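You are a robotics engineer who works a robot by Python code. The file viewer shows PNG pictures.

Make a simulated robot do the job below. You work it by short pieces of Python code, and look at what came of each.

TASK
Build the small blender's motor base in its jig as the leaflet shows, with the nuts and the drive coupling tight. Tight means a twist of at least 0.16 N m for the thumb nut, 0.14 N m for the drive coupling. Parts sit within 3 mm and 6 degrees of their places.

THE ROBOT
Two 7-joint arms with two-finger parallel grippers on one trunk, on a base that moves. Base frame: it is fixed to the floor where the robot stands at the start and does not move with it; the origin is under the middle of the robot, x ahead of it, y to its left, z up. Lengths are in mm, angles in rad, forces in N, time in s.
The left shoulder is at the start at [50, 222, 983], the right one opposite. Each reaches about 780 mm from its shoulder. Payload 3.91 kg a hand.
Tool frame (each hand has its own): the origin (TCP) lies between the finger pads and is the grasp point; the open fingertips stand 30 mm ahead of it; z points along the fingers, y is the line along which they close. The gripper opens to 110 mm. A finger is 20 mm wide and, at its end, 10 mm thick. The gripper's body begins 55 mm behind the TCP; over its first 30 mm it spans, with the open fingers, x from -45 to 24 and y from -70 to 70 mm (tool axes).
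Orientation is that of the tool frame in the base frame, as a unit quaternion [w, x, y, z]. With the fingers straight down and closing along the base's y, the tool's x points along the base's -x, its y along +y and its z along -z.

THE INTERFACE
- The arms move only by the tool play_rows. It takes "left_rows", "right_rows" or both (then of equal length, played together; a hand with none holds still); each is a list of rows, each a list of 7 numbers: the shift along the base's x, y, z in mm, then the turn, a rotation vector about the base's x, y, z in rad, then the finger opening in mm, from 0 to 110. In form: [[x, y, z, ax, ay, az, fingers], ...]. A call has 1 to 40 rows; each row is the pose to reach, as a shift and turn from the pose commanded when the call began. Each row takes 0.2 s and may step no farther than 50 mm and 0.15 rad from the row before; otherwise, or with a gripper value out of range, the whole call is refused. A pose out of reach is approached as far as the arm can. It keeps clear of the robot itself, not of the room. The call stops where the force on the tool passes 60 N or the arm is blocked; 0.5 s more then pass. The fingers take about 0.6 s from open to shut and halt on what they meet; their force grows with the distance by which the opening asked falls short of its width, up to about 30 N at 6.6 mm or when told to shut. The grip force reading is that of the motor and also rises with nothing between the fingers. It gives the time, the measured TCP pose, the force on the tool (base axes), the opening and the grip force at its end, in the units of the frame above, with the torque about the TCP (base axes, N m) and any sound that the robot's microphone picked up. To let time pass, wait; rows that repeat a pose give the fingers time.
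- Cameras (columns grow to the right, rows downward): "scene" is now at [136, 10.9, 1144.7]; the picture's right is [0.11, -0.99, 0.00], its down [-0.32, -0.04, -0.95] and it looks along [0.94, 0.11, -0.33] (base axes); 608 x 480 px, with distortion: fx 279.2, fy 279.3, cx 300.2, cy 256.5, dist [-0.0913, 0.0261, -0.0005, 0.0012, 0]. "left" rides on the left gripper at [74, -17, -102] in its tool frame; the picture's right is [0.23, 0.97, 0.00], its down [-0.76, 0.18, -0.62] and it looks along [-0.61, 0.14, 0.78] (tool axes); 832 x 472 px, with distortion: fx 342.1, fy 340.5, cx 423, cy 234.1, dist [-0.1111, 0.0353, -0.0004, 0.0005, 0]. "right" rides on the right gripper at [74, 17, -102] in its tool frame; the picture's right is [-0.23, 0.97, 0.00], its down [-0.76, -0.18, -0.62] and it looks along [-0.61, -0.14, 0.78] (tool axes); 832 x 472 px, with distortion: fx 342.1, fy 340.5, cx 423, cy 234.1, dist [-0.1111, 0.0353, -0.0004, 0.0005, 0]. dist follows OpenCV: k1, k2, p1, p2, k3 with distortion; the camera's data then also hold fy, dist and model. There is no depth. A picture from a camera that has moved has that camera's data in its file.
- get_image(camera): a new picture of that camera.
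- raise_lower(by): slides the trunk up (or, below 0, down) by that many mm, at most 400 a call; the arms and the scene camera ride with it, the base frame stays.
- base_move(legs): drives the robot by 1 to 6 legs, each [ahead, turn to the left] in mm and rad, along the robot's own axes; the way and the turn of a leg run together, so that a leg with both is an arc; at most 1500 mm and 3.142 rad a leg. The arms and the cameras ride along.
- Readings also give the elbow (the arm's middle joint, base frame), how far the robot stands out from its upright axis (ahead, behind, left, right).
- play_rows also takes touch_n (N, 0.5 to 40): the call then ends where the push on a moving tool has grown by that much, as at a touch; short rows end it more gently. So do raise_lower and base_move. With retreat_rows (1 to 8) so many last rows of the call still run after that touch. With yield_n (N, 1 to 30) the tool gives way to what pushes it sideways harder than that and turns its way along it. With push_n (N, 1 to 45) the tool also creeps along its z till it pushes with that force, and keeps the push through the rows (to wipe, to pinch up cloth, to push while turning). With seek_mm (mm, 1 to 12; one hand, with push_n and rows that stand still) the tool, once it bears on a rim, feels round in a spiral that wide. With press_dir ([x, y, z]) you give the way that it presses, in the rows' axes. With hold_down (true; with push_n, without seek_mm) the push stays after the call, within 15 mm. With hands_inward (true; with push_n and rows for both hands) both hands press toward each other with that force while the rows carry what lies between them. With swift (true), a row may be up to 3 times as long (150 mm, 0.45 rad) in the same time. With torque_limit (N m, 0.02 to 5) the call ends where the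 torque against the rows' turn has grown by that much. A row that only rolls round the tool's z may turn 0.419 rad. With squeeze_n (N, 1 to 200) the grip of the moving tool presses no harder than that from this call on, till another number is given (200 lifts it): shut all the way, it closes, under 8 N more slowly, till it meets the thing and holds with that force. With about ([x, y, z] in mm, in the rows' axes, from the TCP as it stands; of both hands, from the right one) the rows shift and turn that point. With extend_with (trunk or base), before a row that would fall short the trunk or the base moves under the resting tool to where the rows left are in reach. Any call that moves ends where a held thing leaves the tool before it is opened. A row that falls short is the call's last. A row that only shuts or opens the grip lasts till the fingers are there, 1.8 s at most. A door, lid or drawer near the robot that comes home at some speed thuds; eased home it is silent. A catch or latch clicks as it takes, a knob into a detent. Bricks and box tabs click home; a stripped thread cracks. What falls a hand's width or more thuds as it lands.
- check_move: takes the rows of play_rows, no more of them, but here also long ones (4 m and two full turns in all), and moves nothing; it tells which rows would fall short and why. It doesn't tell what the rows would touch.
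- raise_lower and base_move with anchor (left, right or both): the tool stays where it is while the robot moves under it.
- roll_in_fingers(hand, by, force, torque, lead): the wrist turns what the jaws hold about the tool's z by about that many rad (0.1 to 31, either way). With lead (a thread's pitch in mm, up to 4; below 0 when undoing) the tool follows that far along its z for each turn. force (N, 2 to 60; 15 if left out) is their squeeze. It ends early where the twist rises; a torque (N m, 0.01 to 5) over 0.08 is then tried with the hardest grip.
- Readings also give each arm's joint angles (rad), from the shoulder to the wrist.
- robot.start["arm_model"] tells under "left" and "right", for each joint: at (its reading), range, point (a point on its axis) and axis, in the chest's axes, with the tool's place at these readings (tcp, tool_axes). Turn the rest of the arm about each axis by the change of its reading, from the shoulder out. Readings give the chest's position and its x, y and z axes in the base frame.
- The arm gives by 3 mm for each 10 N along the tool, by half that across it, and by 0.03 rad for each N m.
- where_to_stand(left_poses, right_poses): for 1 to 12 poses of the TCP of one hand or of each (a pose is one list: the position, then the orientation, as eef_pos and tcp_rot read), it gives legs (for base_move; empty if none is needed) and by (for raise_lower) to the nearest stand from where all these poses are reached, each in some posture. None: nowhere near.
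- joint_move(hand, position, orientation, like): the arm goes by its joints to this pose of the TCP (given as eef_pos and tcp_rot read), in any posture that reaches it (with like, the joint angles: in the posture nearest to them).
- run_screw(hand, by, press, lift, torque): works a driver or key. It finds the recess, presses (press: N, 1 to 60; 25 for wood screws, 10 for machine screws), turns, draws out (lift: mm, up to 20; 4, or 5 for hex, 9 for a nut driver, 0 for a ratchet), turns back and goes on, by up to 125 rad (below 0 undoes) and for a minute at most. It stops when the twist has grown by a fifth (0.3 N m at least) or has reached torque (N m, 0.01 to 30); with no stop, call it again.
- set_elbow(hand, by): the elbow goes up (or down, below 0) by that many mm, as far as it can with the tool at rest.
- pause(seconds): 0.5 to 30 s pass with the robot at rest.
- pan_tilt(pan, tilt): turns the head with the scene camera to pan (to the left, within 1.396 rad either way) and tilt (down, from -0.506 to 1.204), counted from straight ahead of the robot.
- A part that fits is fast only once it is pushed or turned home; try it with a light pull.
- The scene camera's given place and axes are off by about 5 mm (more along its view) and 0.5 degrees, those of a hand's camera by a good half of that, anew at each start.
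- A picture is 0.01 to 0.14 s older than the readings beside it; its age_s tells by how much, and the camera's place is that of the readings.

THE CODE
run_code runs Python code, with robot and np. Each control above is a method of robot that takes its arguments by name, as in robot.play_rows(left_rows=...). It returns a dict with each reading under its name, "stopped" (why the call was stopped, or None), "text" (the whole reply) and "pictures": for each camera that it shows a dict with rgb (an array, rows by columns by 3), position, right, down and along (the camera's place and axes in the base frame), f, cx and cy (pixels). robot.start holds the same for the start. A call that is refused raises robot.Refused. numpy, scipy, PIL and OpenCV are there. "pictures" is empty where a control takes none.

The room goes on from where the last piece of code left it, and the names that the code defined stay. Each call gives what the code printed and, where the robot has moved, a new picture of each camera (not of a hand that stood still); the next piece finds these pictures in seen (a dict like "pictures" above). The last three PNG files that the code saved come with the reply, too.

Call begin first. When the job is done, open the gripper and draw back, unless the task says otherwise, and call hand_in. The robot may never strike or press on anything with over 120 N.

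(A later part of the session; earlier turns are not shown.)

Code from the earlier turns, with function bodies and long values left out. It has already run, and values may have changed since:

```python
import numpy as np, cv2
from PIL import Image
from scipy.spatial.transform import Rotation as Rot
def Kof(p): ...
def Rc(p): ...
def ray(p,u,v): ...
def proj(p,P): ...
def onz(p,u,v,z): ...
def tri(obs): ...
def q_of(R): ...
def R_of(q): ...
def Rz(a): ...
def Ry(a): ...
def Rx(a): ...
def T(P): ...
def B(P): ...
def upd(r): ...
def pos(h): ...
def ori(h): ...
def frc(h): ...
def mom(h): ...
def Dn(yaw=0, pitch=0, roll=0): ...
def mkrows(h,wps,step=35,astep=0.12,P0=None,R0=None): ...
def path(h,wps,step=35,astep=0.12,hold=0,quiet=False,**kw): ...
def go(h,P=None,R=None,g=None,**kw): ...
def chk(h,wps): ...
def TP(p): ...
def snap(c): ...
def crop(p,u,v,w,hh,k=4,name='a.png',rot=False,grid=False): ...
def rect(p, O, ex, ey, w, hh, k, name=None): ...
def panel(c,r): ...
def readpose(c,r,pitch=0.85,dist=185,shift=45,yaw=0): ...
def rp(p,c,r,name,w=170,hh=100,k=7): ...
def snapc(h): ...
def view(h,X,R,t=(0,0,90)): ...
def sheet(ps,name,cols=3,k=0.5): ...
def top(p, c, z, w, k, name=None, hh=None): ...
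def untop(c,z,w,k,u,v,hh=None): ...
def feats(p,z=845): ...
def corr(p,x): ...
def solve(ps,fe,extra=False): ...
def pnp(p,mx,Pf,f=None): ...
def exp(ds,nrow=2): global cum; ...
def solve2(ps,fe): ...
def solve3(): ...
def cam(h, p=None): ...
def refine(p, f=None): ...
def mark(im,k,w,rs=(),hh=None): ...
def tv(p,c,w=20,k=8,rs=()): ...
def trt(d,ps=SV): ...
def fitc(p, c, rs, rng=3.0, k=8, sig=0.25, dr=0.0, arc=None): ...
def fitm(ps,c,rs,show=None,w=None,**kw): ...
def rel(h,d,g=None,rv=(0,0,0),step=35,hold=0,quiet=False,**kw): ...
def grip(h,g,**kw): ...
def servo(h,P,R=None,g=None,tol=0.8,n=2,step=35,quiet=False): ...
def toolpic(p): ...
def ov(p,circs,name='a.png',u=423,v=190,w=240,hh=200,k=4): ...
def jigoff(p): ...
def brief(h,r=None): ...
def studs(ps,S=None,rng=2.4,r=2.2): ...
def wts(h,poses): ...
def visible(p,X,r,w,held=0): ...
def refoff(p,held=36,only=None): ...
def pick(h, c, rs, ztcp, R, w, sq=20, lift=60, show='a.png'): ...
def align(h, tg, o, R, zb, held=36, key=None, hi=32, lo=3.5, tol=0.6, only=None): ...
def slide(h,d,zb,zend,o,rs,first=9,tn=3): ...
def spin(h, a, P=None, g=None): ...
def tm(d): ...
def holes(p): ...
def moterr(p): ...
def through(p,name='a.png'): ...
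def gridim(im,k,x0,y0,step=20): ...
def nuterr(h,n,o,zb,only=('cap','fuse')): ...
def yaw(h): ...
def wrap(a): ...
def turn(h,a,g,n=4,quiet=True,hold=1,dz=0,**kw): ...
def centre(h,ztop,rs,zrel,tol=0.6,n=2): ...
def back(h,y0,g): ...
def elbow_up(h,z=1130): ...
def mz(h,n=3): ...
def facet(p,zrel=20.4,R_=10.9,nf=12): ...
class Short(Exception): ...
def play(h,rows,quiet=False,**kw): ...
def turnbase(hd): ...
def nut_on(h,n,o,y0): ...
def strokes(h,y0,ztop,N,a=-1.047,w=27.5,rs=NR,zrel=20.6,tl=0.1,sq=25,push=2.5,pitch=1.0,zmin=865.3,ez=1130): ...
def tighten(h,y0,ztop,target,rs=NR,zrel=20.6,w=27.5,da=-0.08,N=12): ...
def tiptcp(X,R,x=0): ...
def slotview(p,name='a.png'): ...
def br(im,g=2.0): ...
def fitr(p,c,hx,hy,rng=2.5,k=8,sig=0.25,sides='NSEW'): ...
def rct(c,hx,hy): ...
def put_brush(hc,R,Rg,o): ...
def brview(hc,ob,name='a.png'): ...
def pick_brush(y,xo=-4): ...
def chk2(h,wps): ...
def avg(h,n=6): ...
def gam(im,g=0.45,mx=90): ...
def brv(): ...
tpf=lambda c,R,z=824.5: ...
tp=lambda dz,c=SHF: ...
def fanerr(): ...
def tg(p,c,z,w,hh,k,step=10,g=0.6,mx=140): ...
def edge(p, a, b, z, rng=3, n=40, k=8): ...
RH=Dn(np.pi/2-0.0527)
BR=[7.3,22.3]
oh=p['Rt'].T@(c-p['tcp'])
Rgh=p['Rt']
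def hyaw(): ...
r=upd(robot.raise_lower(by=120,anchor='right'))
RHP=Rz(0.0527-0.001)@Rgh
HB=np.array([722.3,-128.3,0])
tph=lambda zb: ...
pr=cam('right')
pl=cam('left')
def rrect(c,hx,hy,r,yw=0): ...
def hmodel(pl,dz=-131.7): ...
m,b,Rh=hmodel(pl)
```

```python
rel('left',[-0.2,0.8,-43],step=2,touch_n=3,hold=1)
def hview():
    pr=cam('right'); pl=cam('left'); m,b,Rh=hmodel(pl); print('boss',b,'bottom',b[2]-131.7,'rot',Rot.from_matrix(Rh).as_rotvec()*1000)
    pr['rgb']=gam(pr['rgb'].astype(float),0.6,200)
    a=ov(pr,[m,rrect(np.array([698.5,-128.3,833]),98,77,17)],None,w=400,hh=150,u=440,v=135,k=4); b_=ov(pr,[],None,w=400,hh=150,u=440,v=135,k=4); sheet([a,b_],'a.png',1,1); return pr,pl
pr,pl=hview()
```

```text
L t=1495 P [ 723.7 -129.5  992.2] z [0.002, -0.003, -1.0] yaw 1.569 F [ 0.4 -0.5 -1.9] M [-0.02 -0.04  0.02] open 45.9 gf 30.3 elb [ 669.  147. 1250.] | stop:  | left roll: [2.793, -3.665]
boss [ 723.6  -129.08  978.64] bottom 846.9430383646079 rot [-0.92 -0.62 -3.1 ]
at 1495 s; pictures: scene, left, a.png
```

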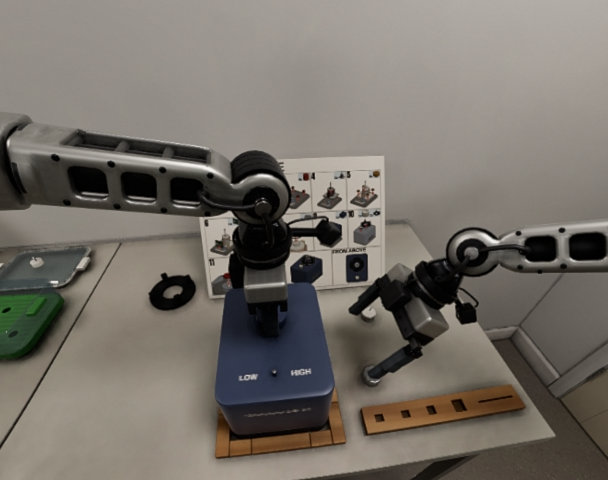

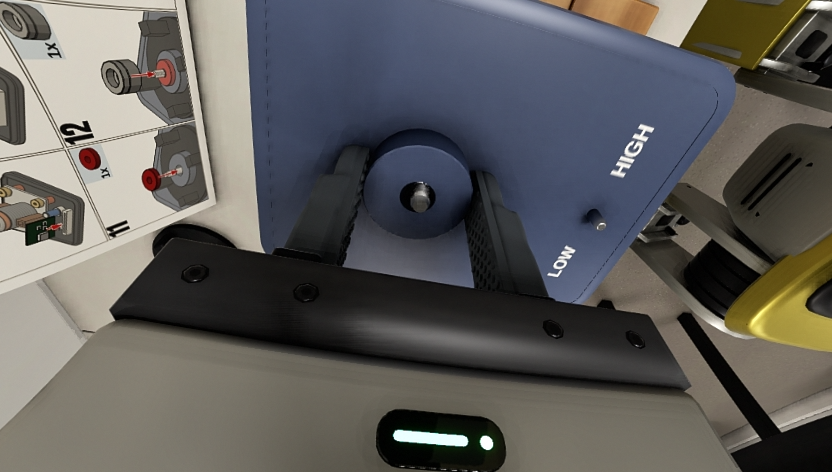

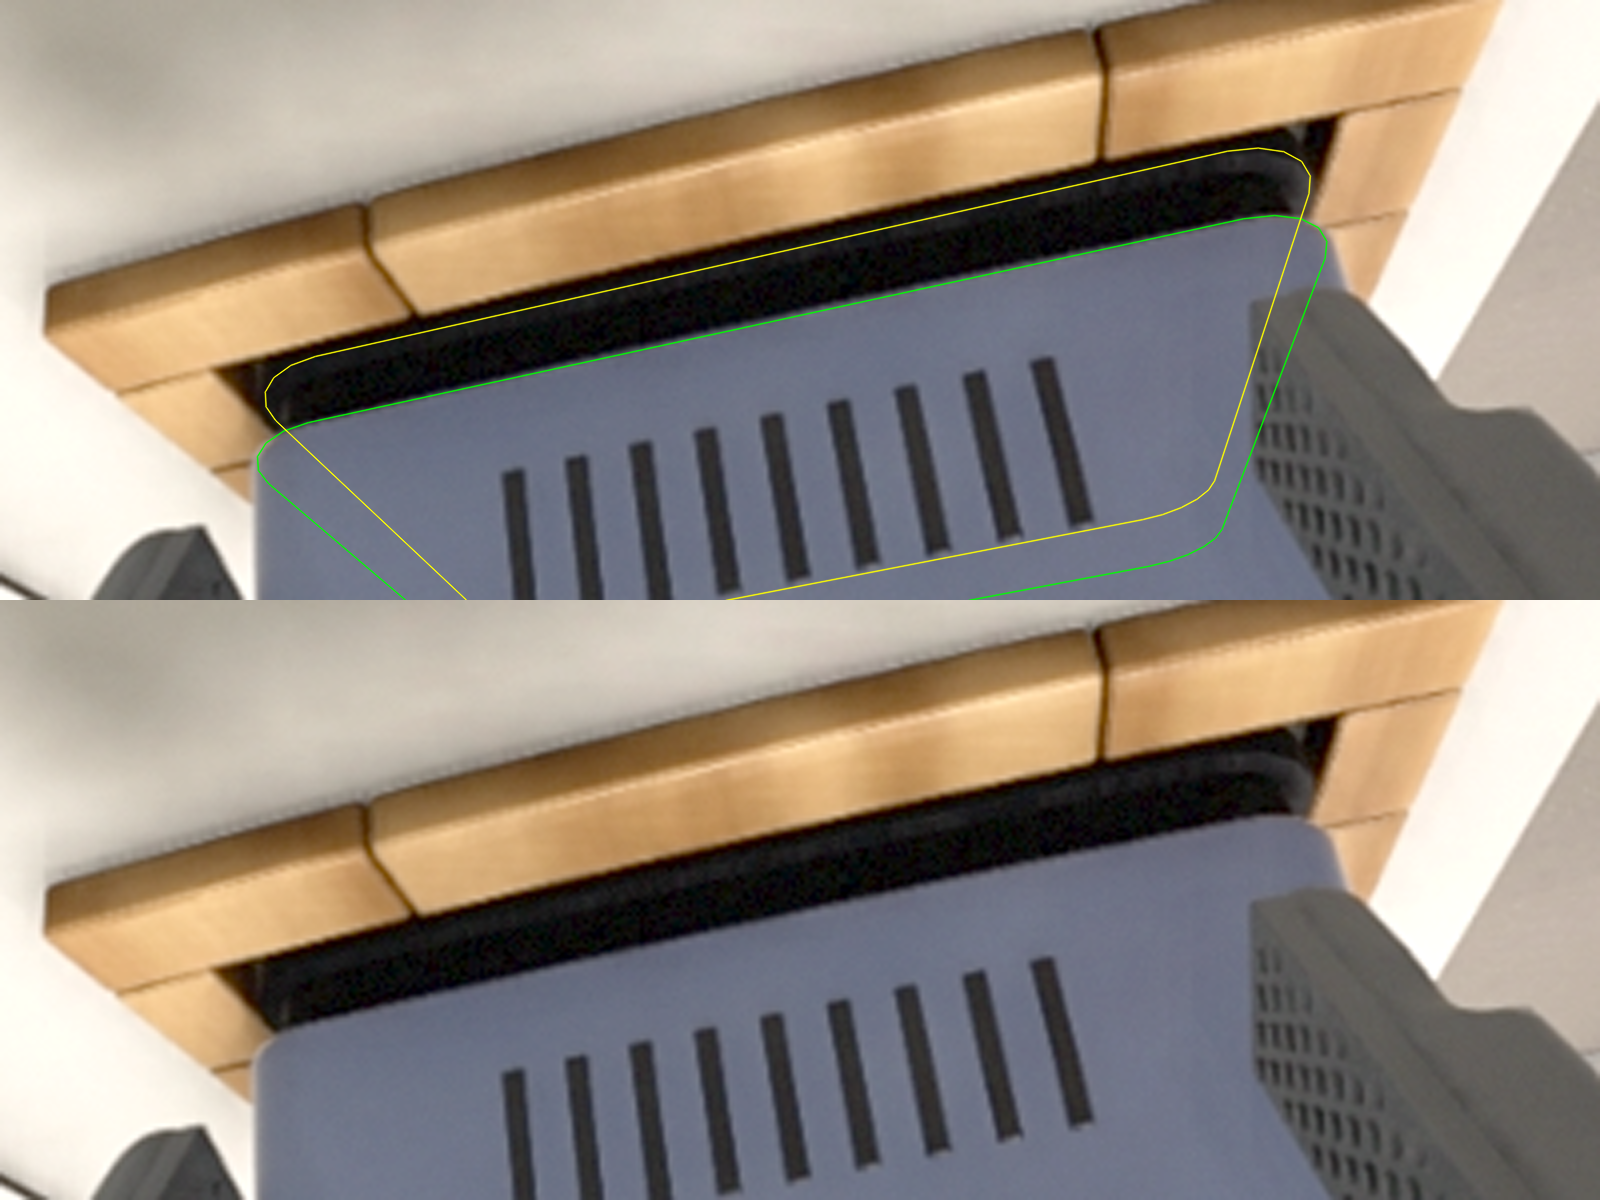

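```python
def sherr():
    pl=cam('left'); b=pl['tcp']+pl['Rt']@oh; s=fitc(pl,[b[0],b[1],984.2],[2.9],rng=3.2); print('shaft',s,'boss',b,'d',(s-b)[:2]); return pl,b,s
for i in range(3):
    pl,b,s=sherr(); d=(s-b)[:2]
    if np.linalg.norm(d)<0.6 or i==2: break
    rel('left',[d[0]*.7,d[1]*.7,0],hold=1,quiet=True)
ov(pl,[(s,2.9),(b,7.3)],'b.png',w=100,hh=100,v=195,k=7)
```

```text
shaft [ 722.3  -128.48  984.2 ] boss [ 723.6  -129.08  978.64] d [-1.3  0.6]
shaft [ 721.37 -127.48  984.2 ] boss [ 721.67 -128.08  979.04] d [-0.3  0.6]
shaft [ 721.36 -127.39  984.2 ] boss [ 721.66 -128.19  979.19] d [-0.3  0.8]
at 1496 s; pictures: scene, b.png
```

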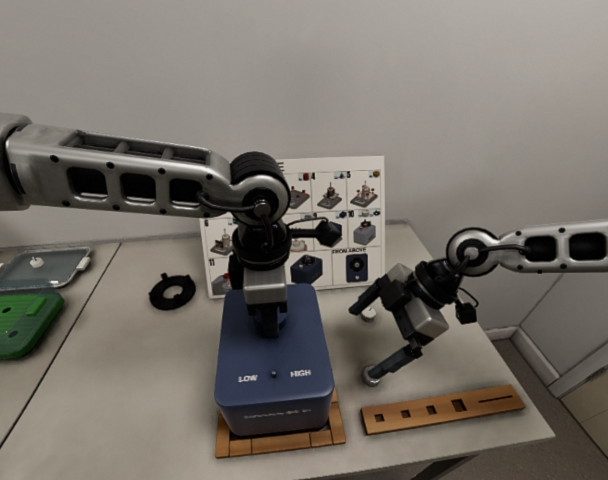

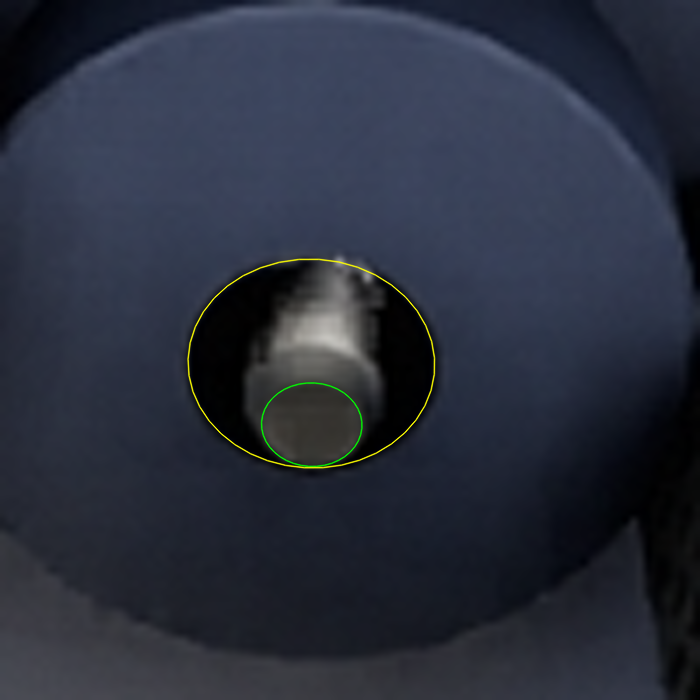

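```python
rel('left',[0,0.4,-18],rv=[0,0,0.002],step=0.8,touch_n=4,hold=1); pr,pl=hview()
```

```text
L t=1501 P [ 722.6 -127.4  978.8] z [0.001, -0.004, -1.0] yaw 1.569 F [ 0.4  0.6 -2. ] M [ 0.01 -0.11  0.01] open 45.9 gf 29.9 elb [ 670.  146. 1244.] | stop: stopped in row 21 (left hand): the force on the tool changed by as much as was asked | left roll: [2.793, -3.142]
boss [ 722.23 -127.55  965.52] bottom 833.822817958852 rot [-1.31  0.31 -2.16]
at 1501 s; pictures: scene, left, a.png
```

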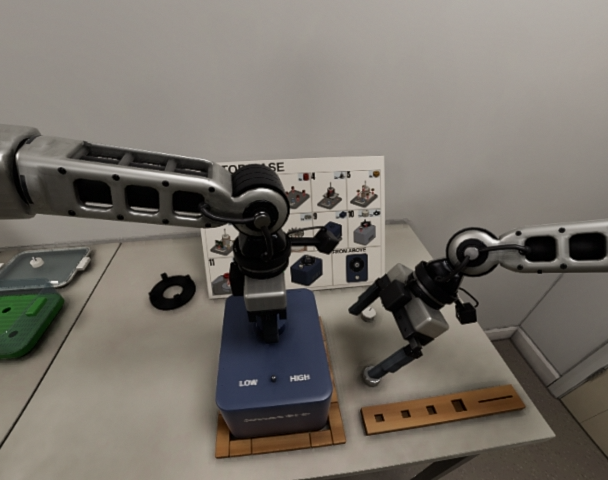

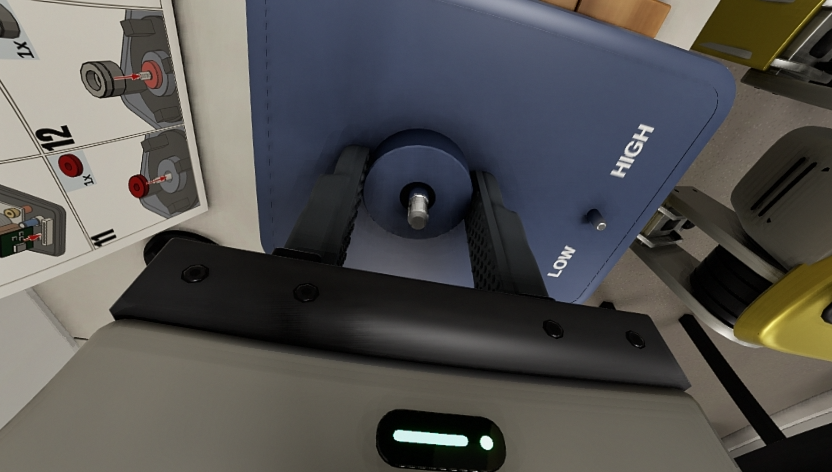

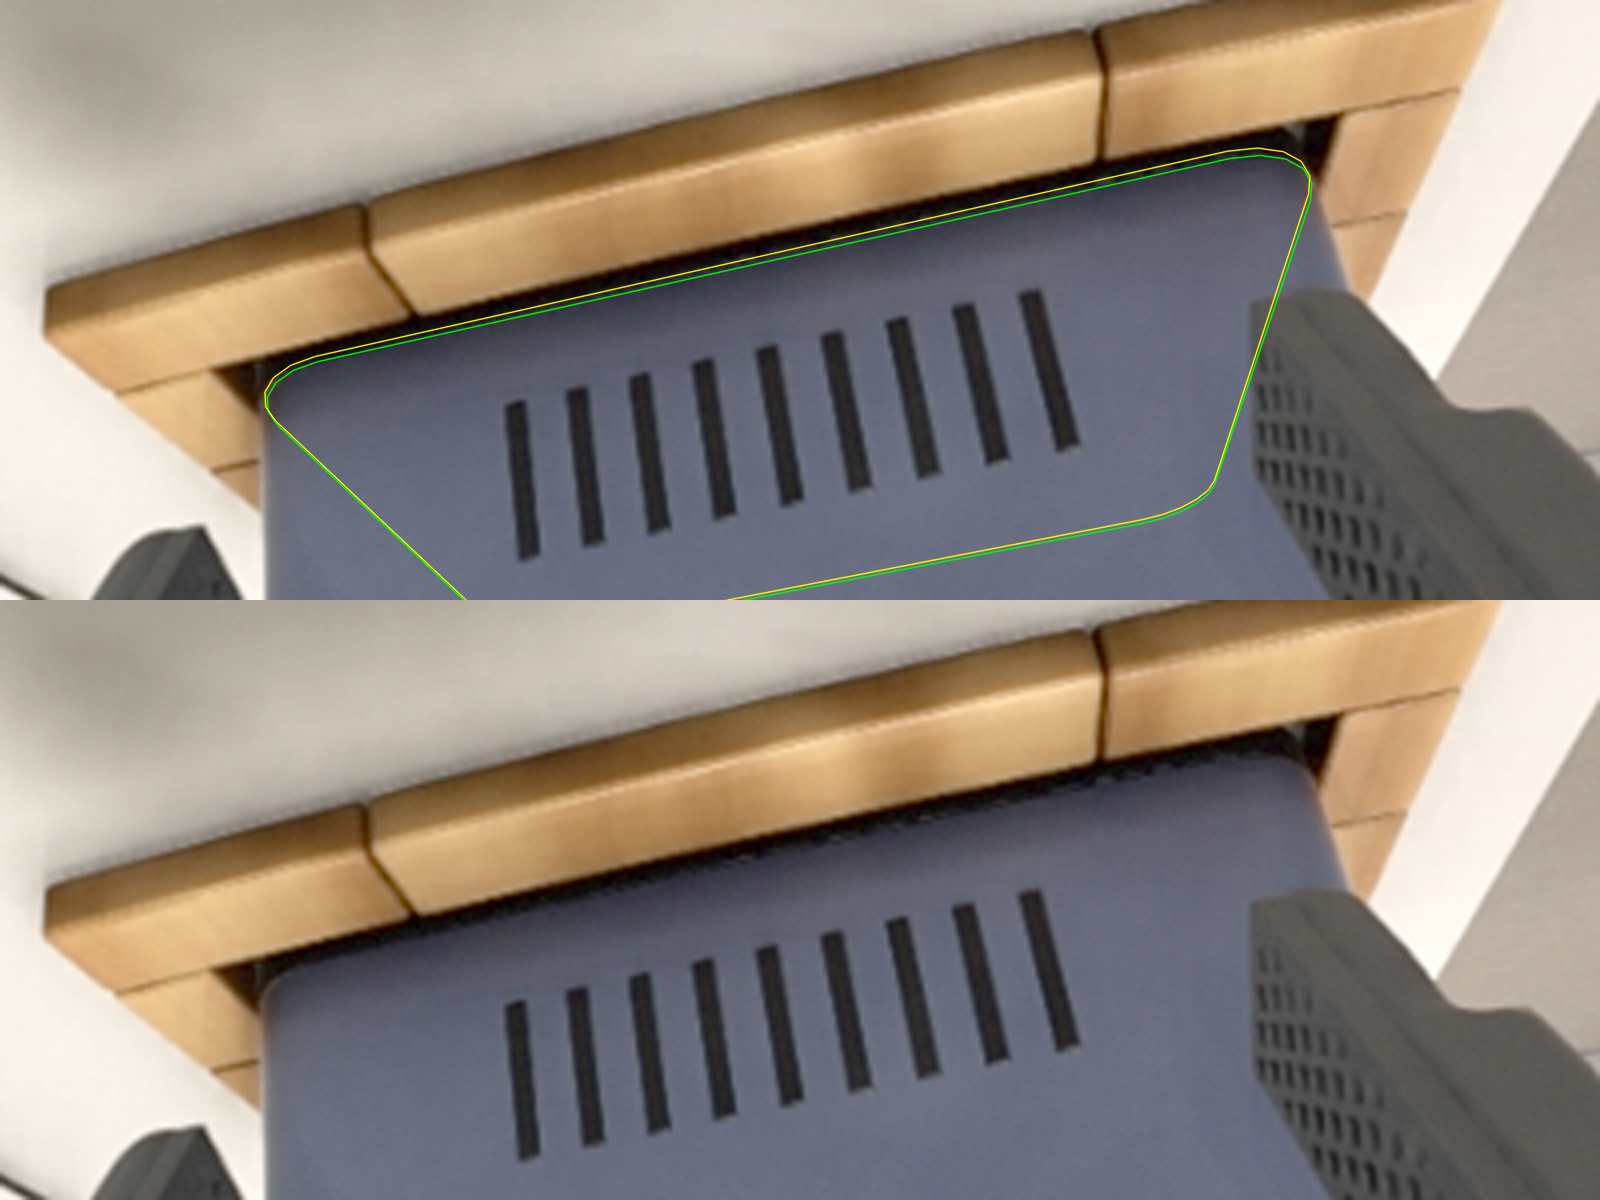

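```python
for i in range(3):
    r=rel('left',[0,0,-2.5],step=0.8,hold=2,touch_n=20)
    if 'heard' in r['text'] or frc('left')[2]>14 or r['stopped']: break
pr,pl=hview()
```

```text
L t=1502 P [ 722.6 -128.7  979.5] z [0.001, -0.004, -1.0] yaw 1.569 F [-0.2  1.5  5.1] M [0.06 0.03 0.02] open 45.9 gf 29.9 elb [ 670.  146. 1244.] | stop:  | left roll: [2.793, -3.142]
L t=1504 P [ 722.6 -128.7  979.5] z [0.001, -0.004, -1.0] yaw 1.569 F [-0.1  1.8  9.3] M [0.09 0.03 0.01] open 45.9 gf 30.4 elb [ 670.  146. 1244.] | stop:  | left roll: [2.793, -3.142]
L t=1505 P [ 722.6 -128.7  979.5] z [0.001, -0.004, -1.0] yaw 1.569 F [ 1.4  1.5 12.9] M [ 0.08  0.18 -0.04] open 45.9 gf 30.2 elb [ 668.  148. 1246.] | stop:  | left roll: [2.793, -3.142]
boss [ 722.23 -128.59  965.94] bottom 834.2376631599263 rot [-1.65  0.58 -2.09]
at 1505 s; pictures: scene, a.png
```

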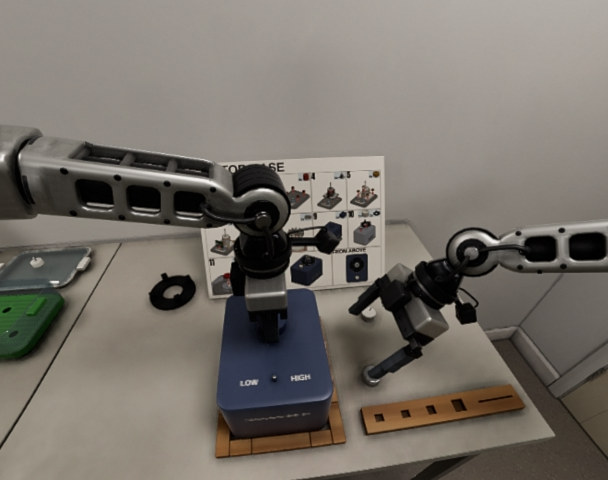

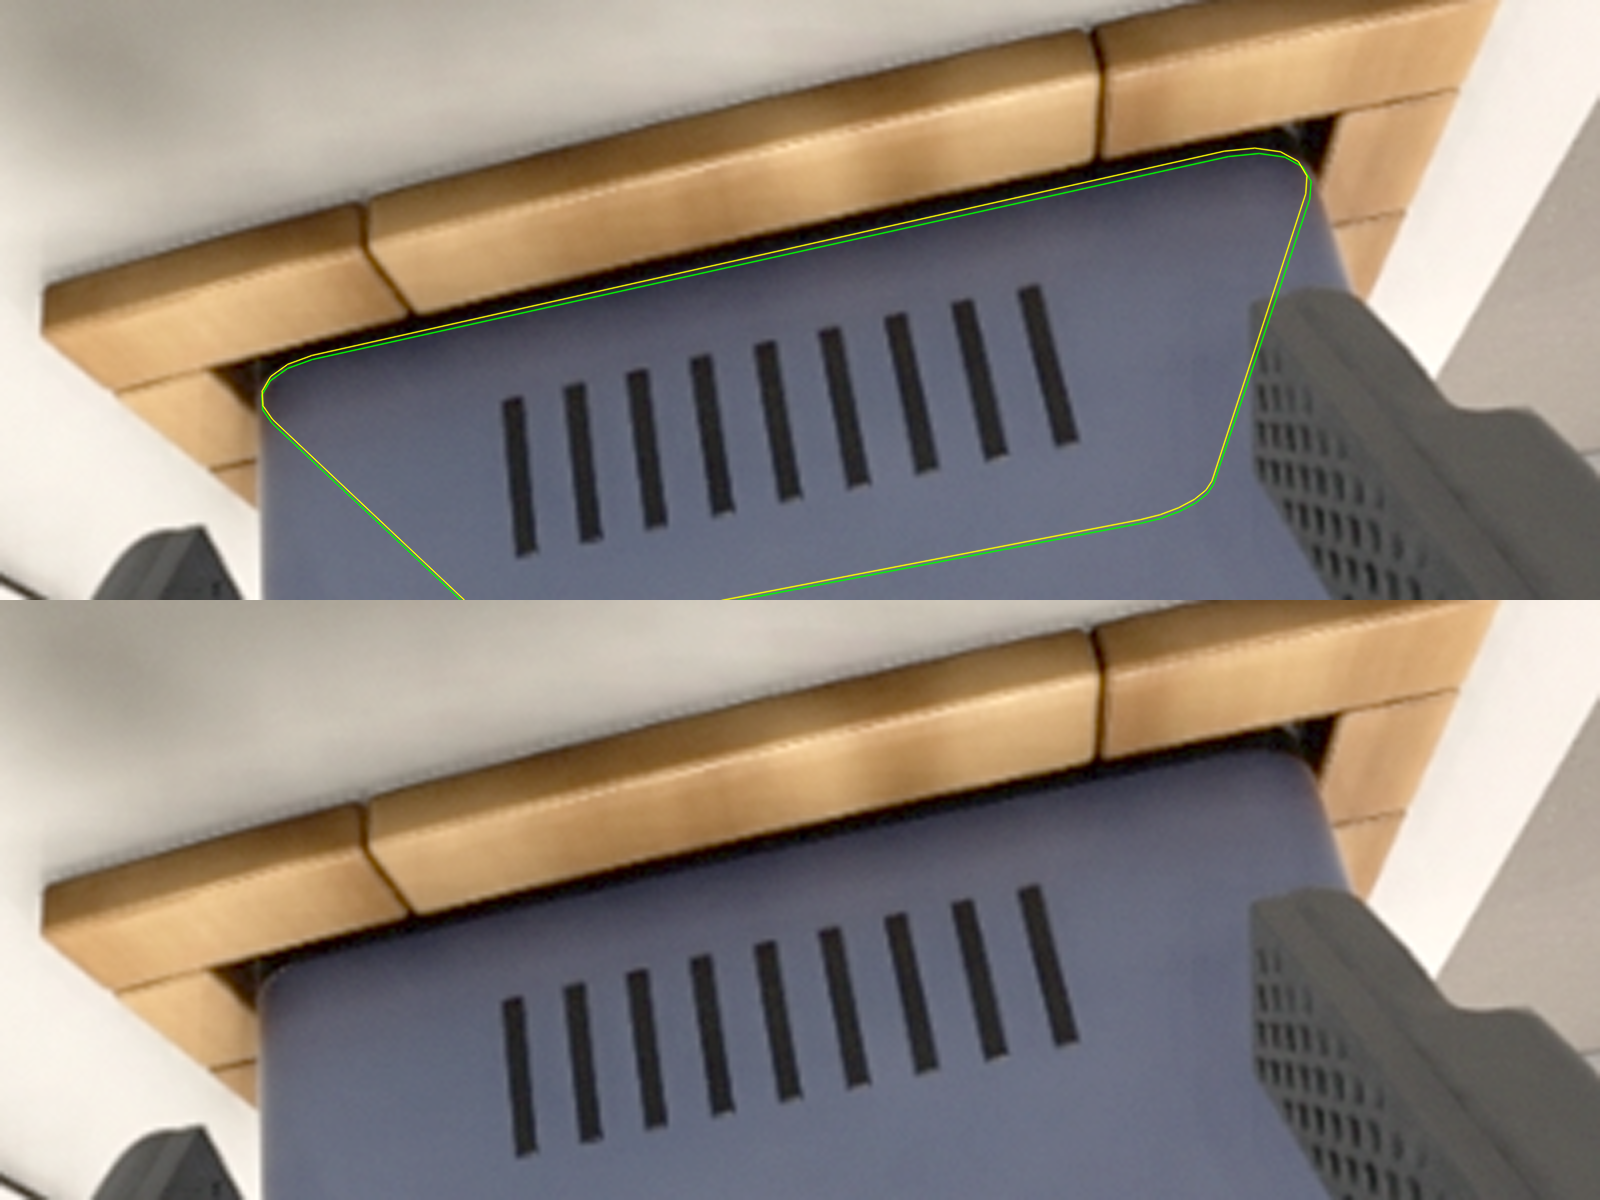

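```python
r=rel('left',[0,0,-5],step=0.8,hold=2,touch_n=18)
pl=cam('left'); print(hmodel(pl)[1])
for i in range(6):
    f=frc('left')[2]
    if f<1.5: break
    rel('left',[0,0,min(4,max(1,f*0.28))],step=1.5,hold=1)
pr=avg('right',6); pr['rgb']=gam(pr['rgb'],0.5,60); ov(pr,[],'a.png',w=330,hh=130,u=440,v=110,k=5)
```

```text
L t=1507 P [ 722.6 -128.7  979.5] z [0.002, -0.006, -1.0] yaw 1.569 F [ 2.1  2.3 24.5] M [ 0.15  0.2  -0.03] open 45.9 gf 30.1 elb [ 668.  148. 1246.] | stop:  | left roll: [2.793, -3.142]
[ 722.45 -128.46  966.02]
L t=1508 P [ 722.6 -128.7  979.5] z [0.002, -0.006, -1.0] yaw 1.569 F [ 0.9 -0.6 15.5] M [ 0.05  0.08 -0.03] open 45.9 gf 30.2 elb [ 668.  148. 1246.] | stop:  | left roll: [2.793, -3.142]
L t=1509 P [ 722.5 -128.7  979.5] z [0.002, -0.006, -1.0] yaw 1.569 F [ 1.5 -1.5  7.9] M [ 0.05 -0.01  0.  ] open 45.9 gf 30.0 elb [ 668.  148. 1246.] | stop:  | left roll: [2.793, -3.142]
L t=1510 P [ 722.5 -128.7  979.5] z [0.002, -0.006, -1.0] yaw 1.569 F [ 1.9 -0.2  3.3] M [-0.02  0.02 -0.01] open 45.9 gf 29.8 elb [ 668.  148. 1246.] | stop:  | left roll: [2.793, -3.142]
L t=1510 P [ 722.5 -128.7  979.5] z [0.002, -0.006, -1.0] yaw 1.569 F [ 0.2  0.7 -0.1] M [-0.09 -0.12  0.03] open 45.9 gf 29.6 elb [ 668.  148. 1246.] | stop:  | left roll: [2.793, -3.142]
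at 1510 s; pictures: scene, a.png
```

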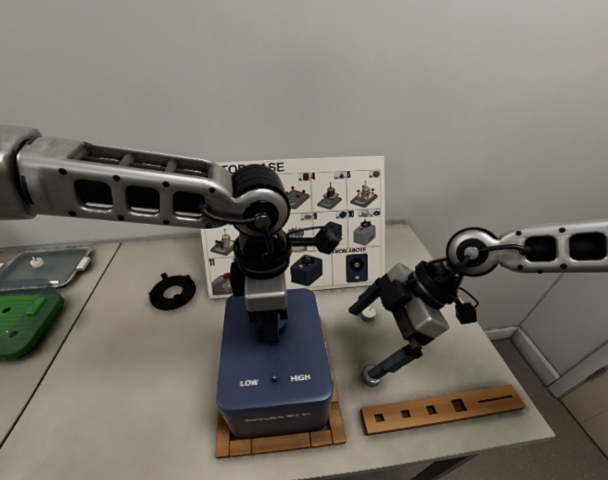

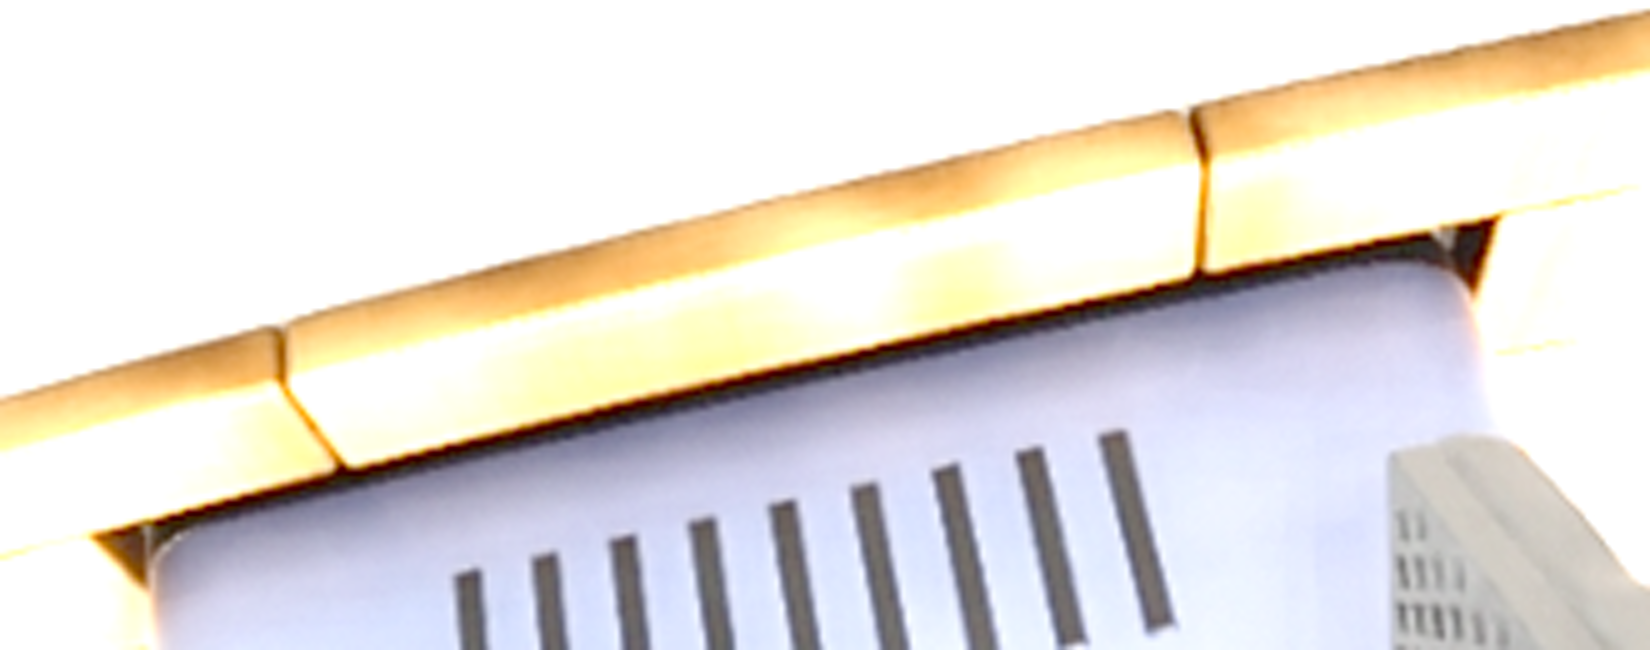

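```python
grip('left',62); rel('left',[0,0,25],step=8,quiet=True); rel('left',[0,0,55],step=25,hold=1)
pl=cam('left'); SHo=[pl]; print(fitc(pl,[722.3,-128.3,966],BR),fitc(pl,[632.3,-128.3,960],[2.0]))
go('right',[700,-340,1000],Dn(np.pi/2,0.3),quiet=True)
go('left',[780,40,1070],Dn(np.pi/2),100,quiet=True)
r=upd(robot.raise_lower(by=-100,anchor='both')); print(r['stopped']); brief('left'); brief('right')
print(chk2('left',[([880,130,990],Dn(0.8)),([925,115,950],Dn(0.8)),([934,109,860],Dn(0.8))]))
```

```text
L t=1511 P [ 721.7 -127.2  977.6] z [0.002, -0.006, -1.0] yaw 1.569 F [ 0.1  0.1 -0.4] M [ 0.04  0.   -0.02] open 61.7 gf 0.0 elb [ 668.  148. 1246.] | stop:  | left roll: [2.793, -3.142]
L t=1513 P [ 721.9 -127.9 1057.5] z [0.002, -0.006, -1.0] yaw 1.569 F [-0.2 -0.4  0. ] M [0.   0.01 0.01] open 61.7 gf 0.1 elb [ 659.  154. 1283.] | stop:  | left roll: [2.793, -3.665]
[ 722.2 -128.4  966. ] [ 632.8 -128.8  960. ]
None
L t=1518 P [ 777.3   38.  1072. ] z [-0.004, 0.002, -1.0] yaw 1.572 F [-0.1 -0.1  0. ] M [-0.03  0.01 -0.03] open 99.8 gf 0.1 elb [ 598.  262. 1211.] | stop:  | 
R t=1518 P [ 700.4 -339.8 1000.1] z [0.003, 0.294, -0.956] yaw 1.571 F [-0.8  0.3 -0.3] M [-0.03  0.02  0.02] open 110.2 gf 0.0 elb [ 503. -608. 1180.] | stop:  | 
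every row is in reach
at 1518 s; pictures: scene, right, left
```

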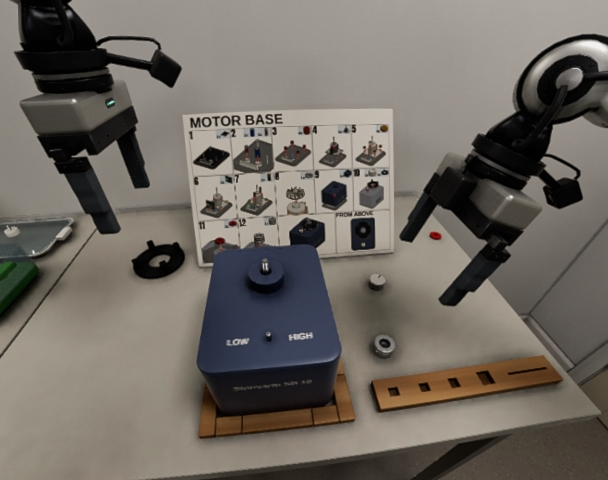

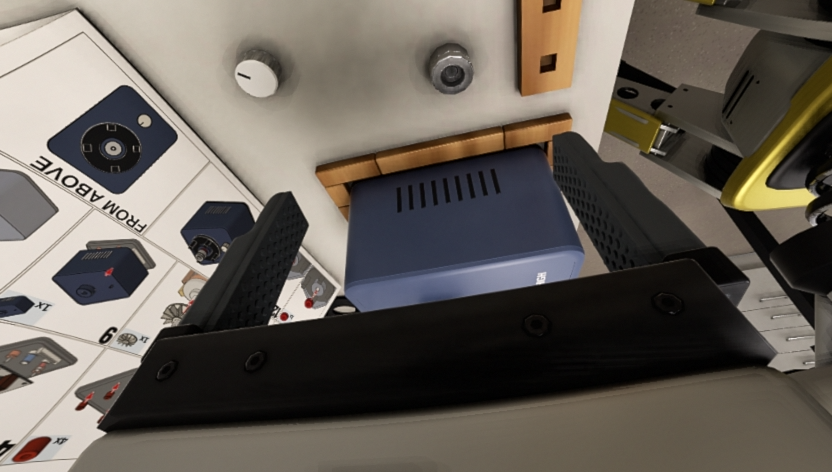

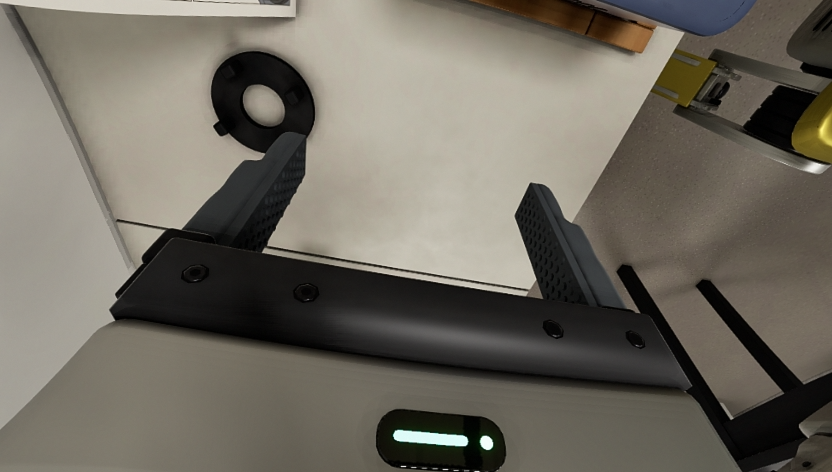

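```python
SR=[cam('left')]
for P_,R_ in (([900,130,990],Dn(0.8,-0.1)),([925,112,930],Dn(0.4,0))):
    go('left',P_,R_,110,hold=1,quiet=True); SR.append(cam('left'))
brief('left')
sheet([tg(p,[934,109],826,130,130,6,10,0.5,120) for p in SR[1:]],'a.png',2,1)
go('right',[760,-340,985],Dn(np.pi/2,0.1),quiet=True); spin('right',4.3,[850,-335,970]); go('right',[870,-335,935],Dn(0,0.25),hold=1)
pr=cam('right'); SLf=pr
up_=np.array([0.68,0,1]);up_/=np.linalg.norm(up_)
im=rect(pr,np.array([900,-270,820])+up_*130,[0,-1,0],-up_,130,130,7); Image.fromarray(gam(im.astype(float),0.6,200)).save('b.png')
```

```text
L t=1521 P [924.  113.5 929.3] z [-0.002, -0.004, -1.0] yaw 0.400 F [ 0.5 -0.4 -1.3] M [-0.   -0.01 -0.01] open 109.8 gf 0.0 elb [ 654.  213. 1122.] | stop:  | left roll: [0.698, -5.411]
R t=1529 P [ 849.1 -335.2  970.9] z [0.094, -0.041, -0.995] yaw -0.409 F [-0.2 -0.8 -0.7] M [ 0.01 -0.   -0.02] open 110.2 gf 0.1 elb [ 615. -515. 1152.] | stop:  | right roll: [4.887, -1.047]
R t=1531 P [ 869.  -334.6  933.4] z [0.246, 0.005, -0.969] yaw 0.005 F [ 0.5  0.1 -0.7] M [-0.01  0.02  0.  ] open 110.2 gf 0.0 elb [ 610. -530. 1130.] | stop:  | right roll: [5.236, -0.698]
at 1531 s; pictures: scene, right, left, a.png, b.png
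```

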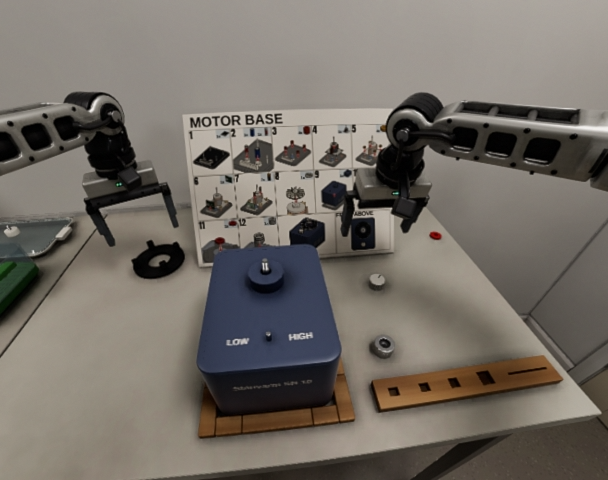

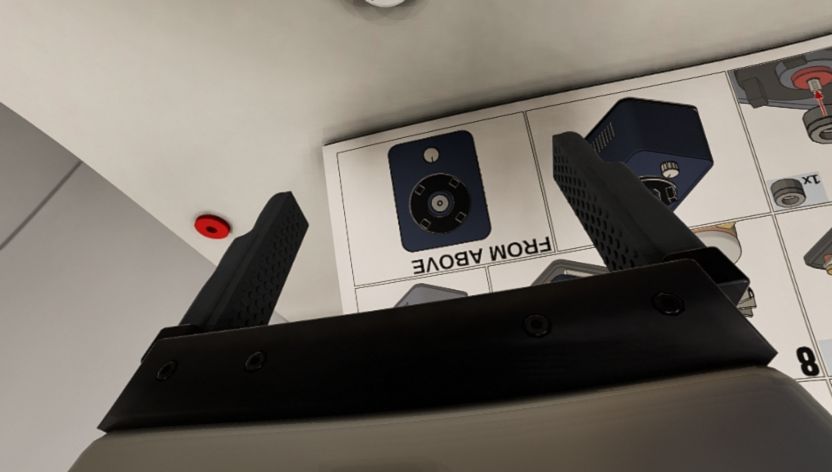

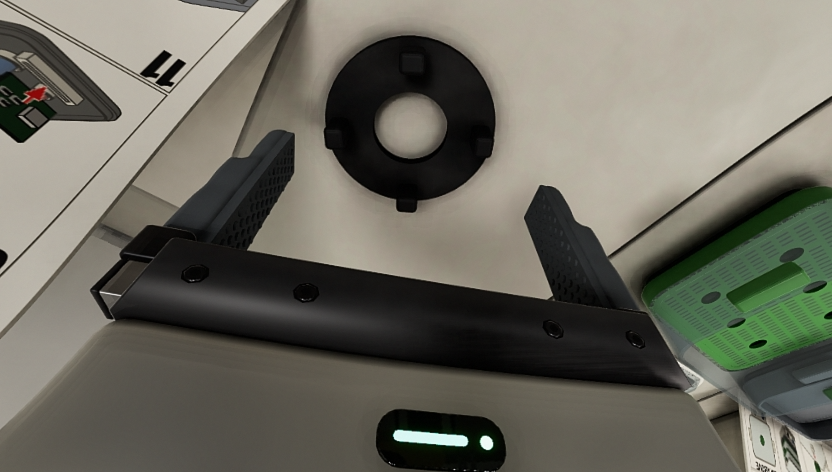

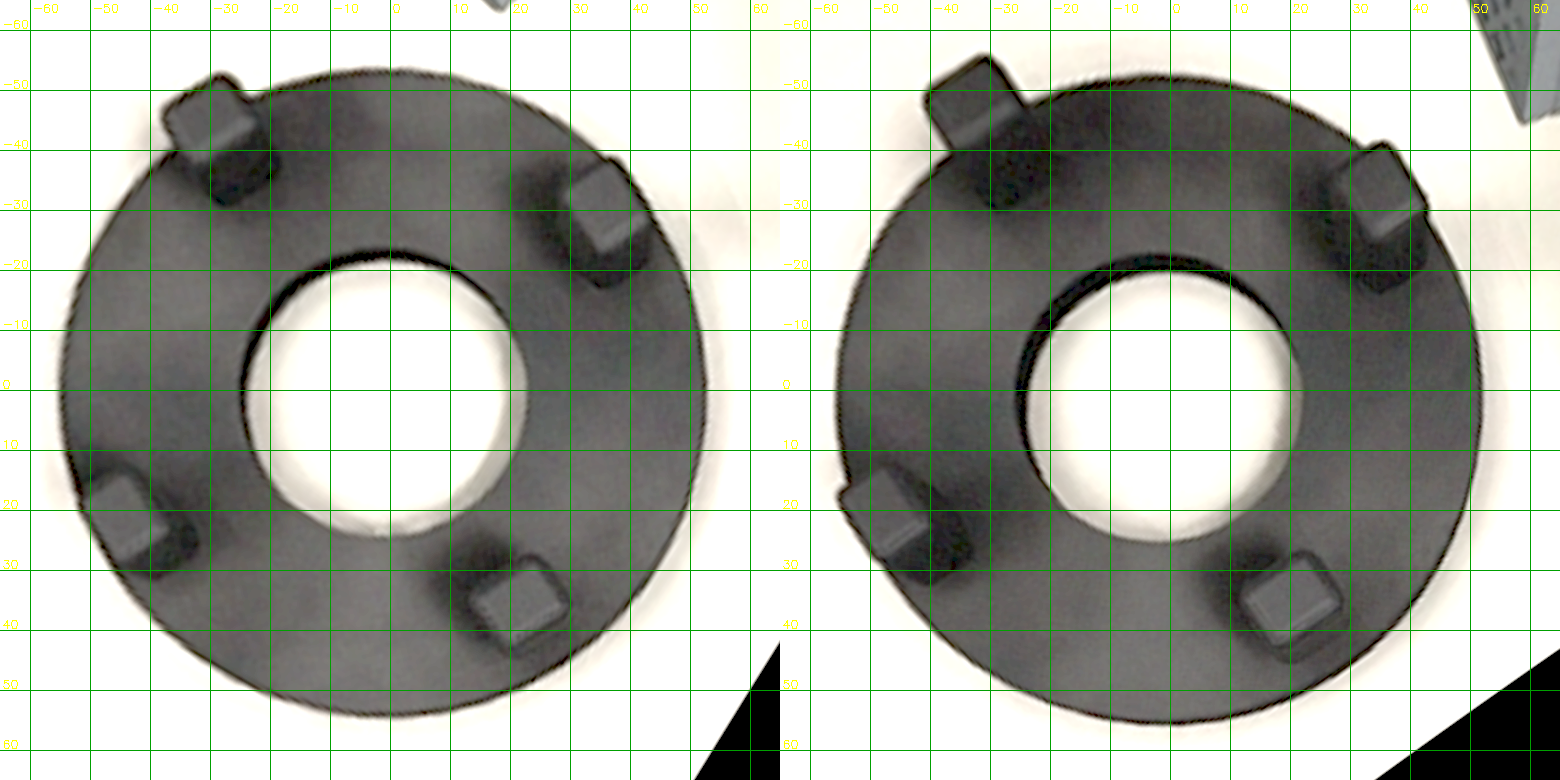

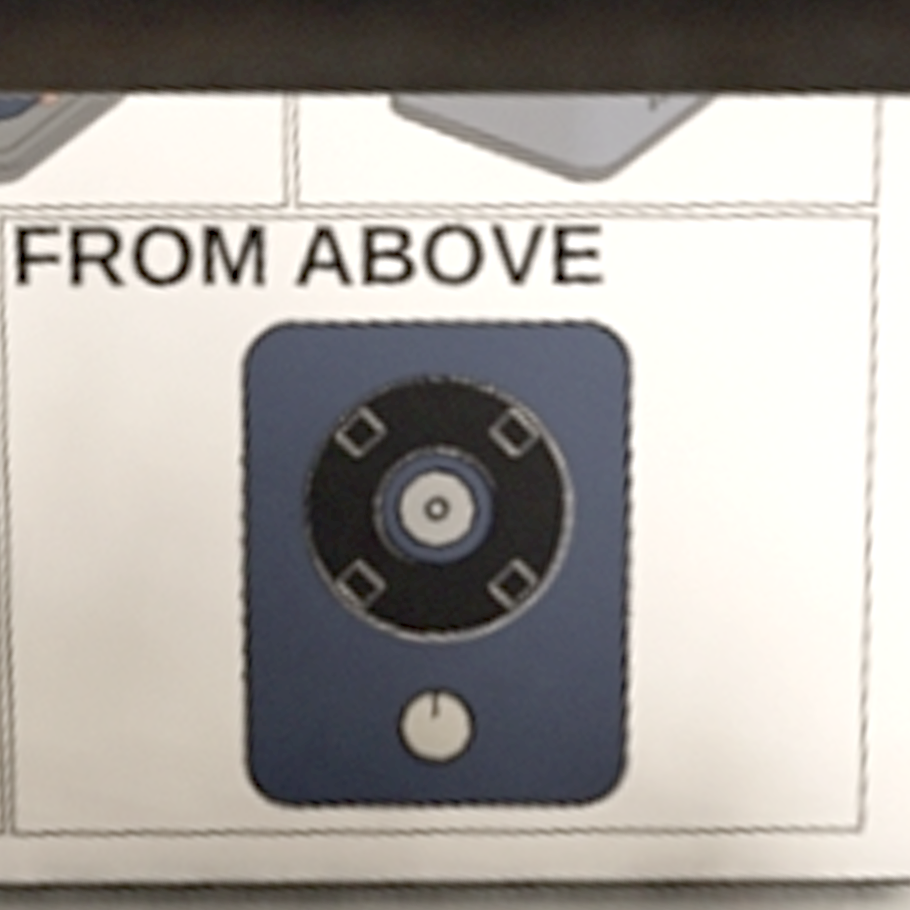

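```python
go('right',[800,-340,960],Dn(0,0.0),quiet=True)
RRs=[23.7,53.7]
for z in (825,826,827): print(z,fitm(SR,[933,110,z],RRs,rng=3)[1].round(1).tolist())
p=SR[2]; print(fitc(p,[932.5,111.5,826],[53.7],dr=0.9),fitc(p,[932.5,111.5,826],[23.7],dr=0.9))
def lugs(c,a,z,r=44,hx=5,hy=6):
    return [np.array([[r-hx,-hy,0],[r+hx,-hy,0],[r+hx,hy,0],[r-hx,hy,0]])@Rz(a+i*np.pi/2).T+[c[0],c[1],z] for i in range(4)]
RR0=Dn(0.576); p=servo('left',[932.5,111.5,900],RR0,110,step=10,n=1,tol=1.2); c=fitc(p,[932.5,111.5,826],RRs); print(c)
p['rgb']=gam(p['rgb'].astype(float),0.55,150); ov(p,[(c,53.7),(c,23.7)]+lugs(c,0.576,844),'a.png',w=280,hh=230,v=150,k=4)
```

```text
825 [[932.1, 110.1, 825.0], [932.8, 109.7, 825.0], [932.5, 111.5, 825.0]]
826 [[931.7, 109.6, 826.0], [933.8, 110.3, 826.0], [932.7, 110.9, 826.0]]
827 [[931.2, 109.3, 827.0], [933.3, 109.9, 827.0], [932.3, 110.7, 827.0]]
(array([932.3, 110.6, 826. ]), np.float64(0.45000000000000007)) (array([932.9, 110.9, 826. ]), np.float64(0.30000000000000016))
left at [932.03 112.54 899.48] err [-0.47  1.04 -0.52] rot [ 1.  0. -1.] it 0 stop None
[932.5 110.7 826. ]
at 1533 s; pictures: scene, right, left, a.png
```

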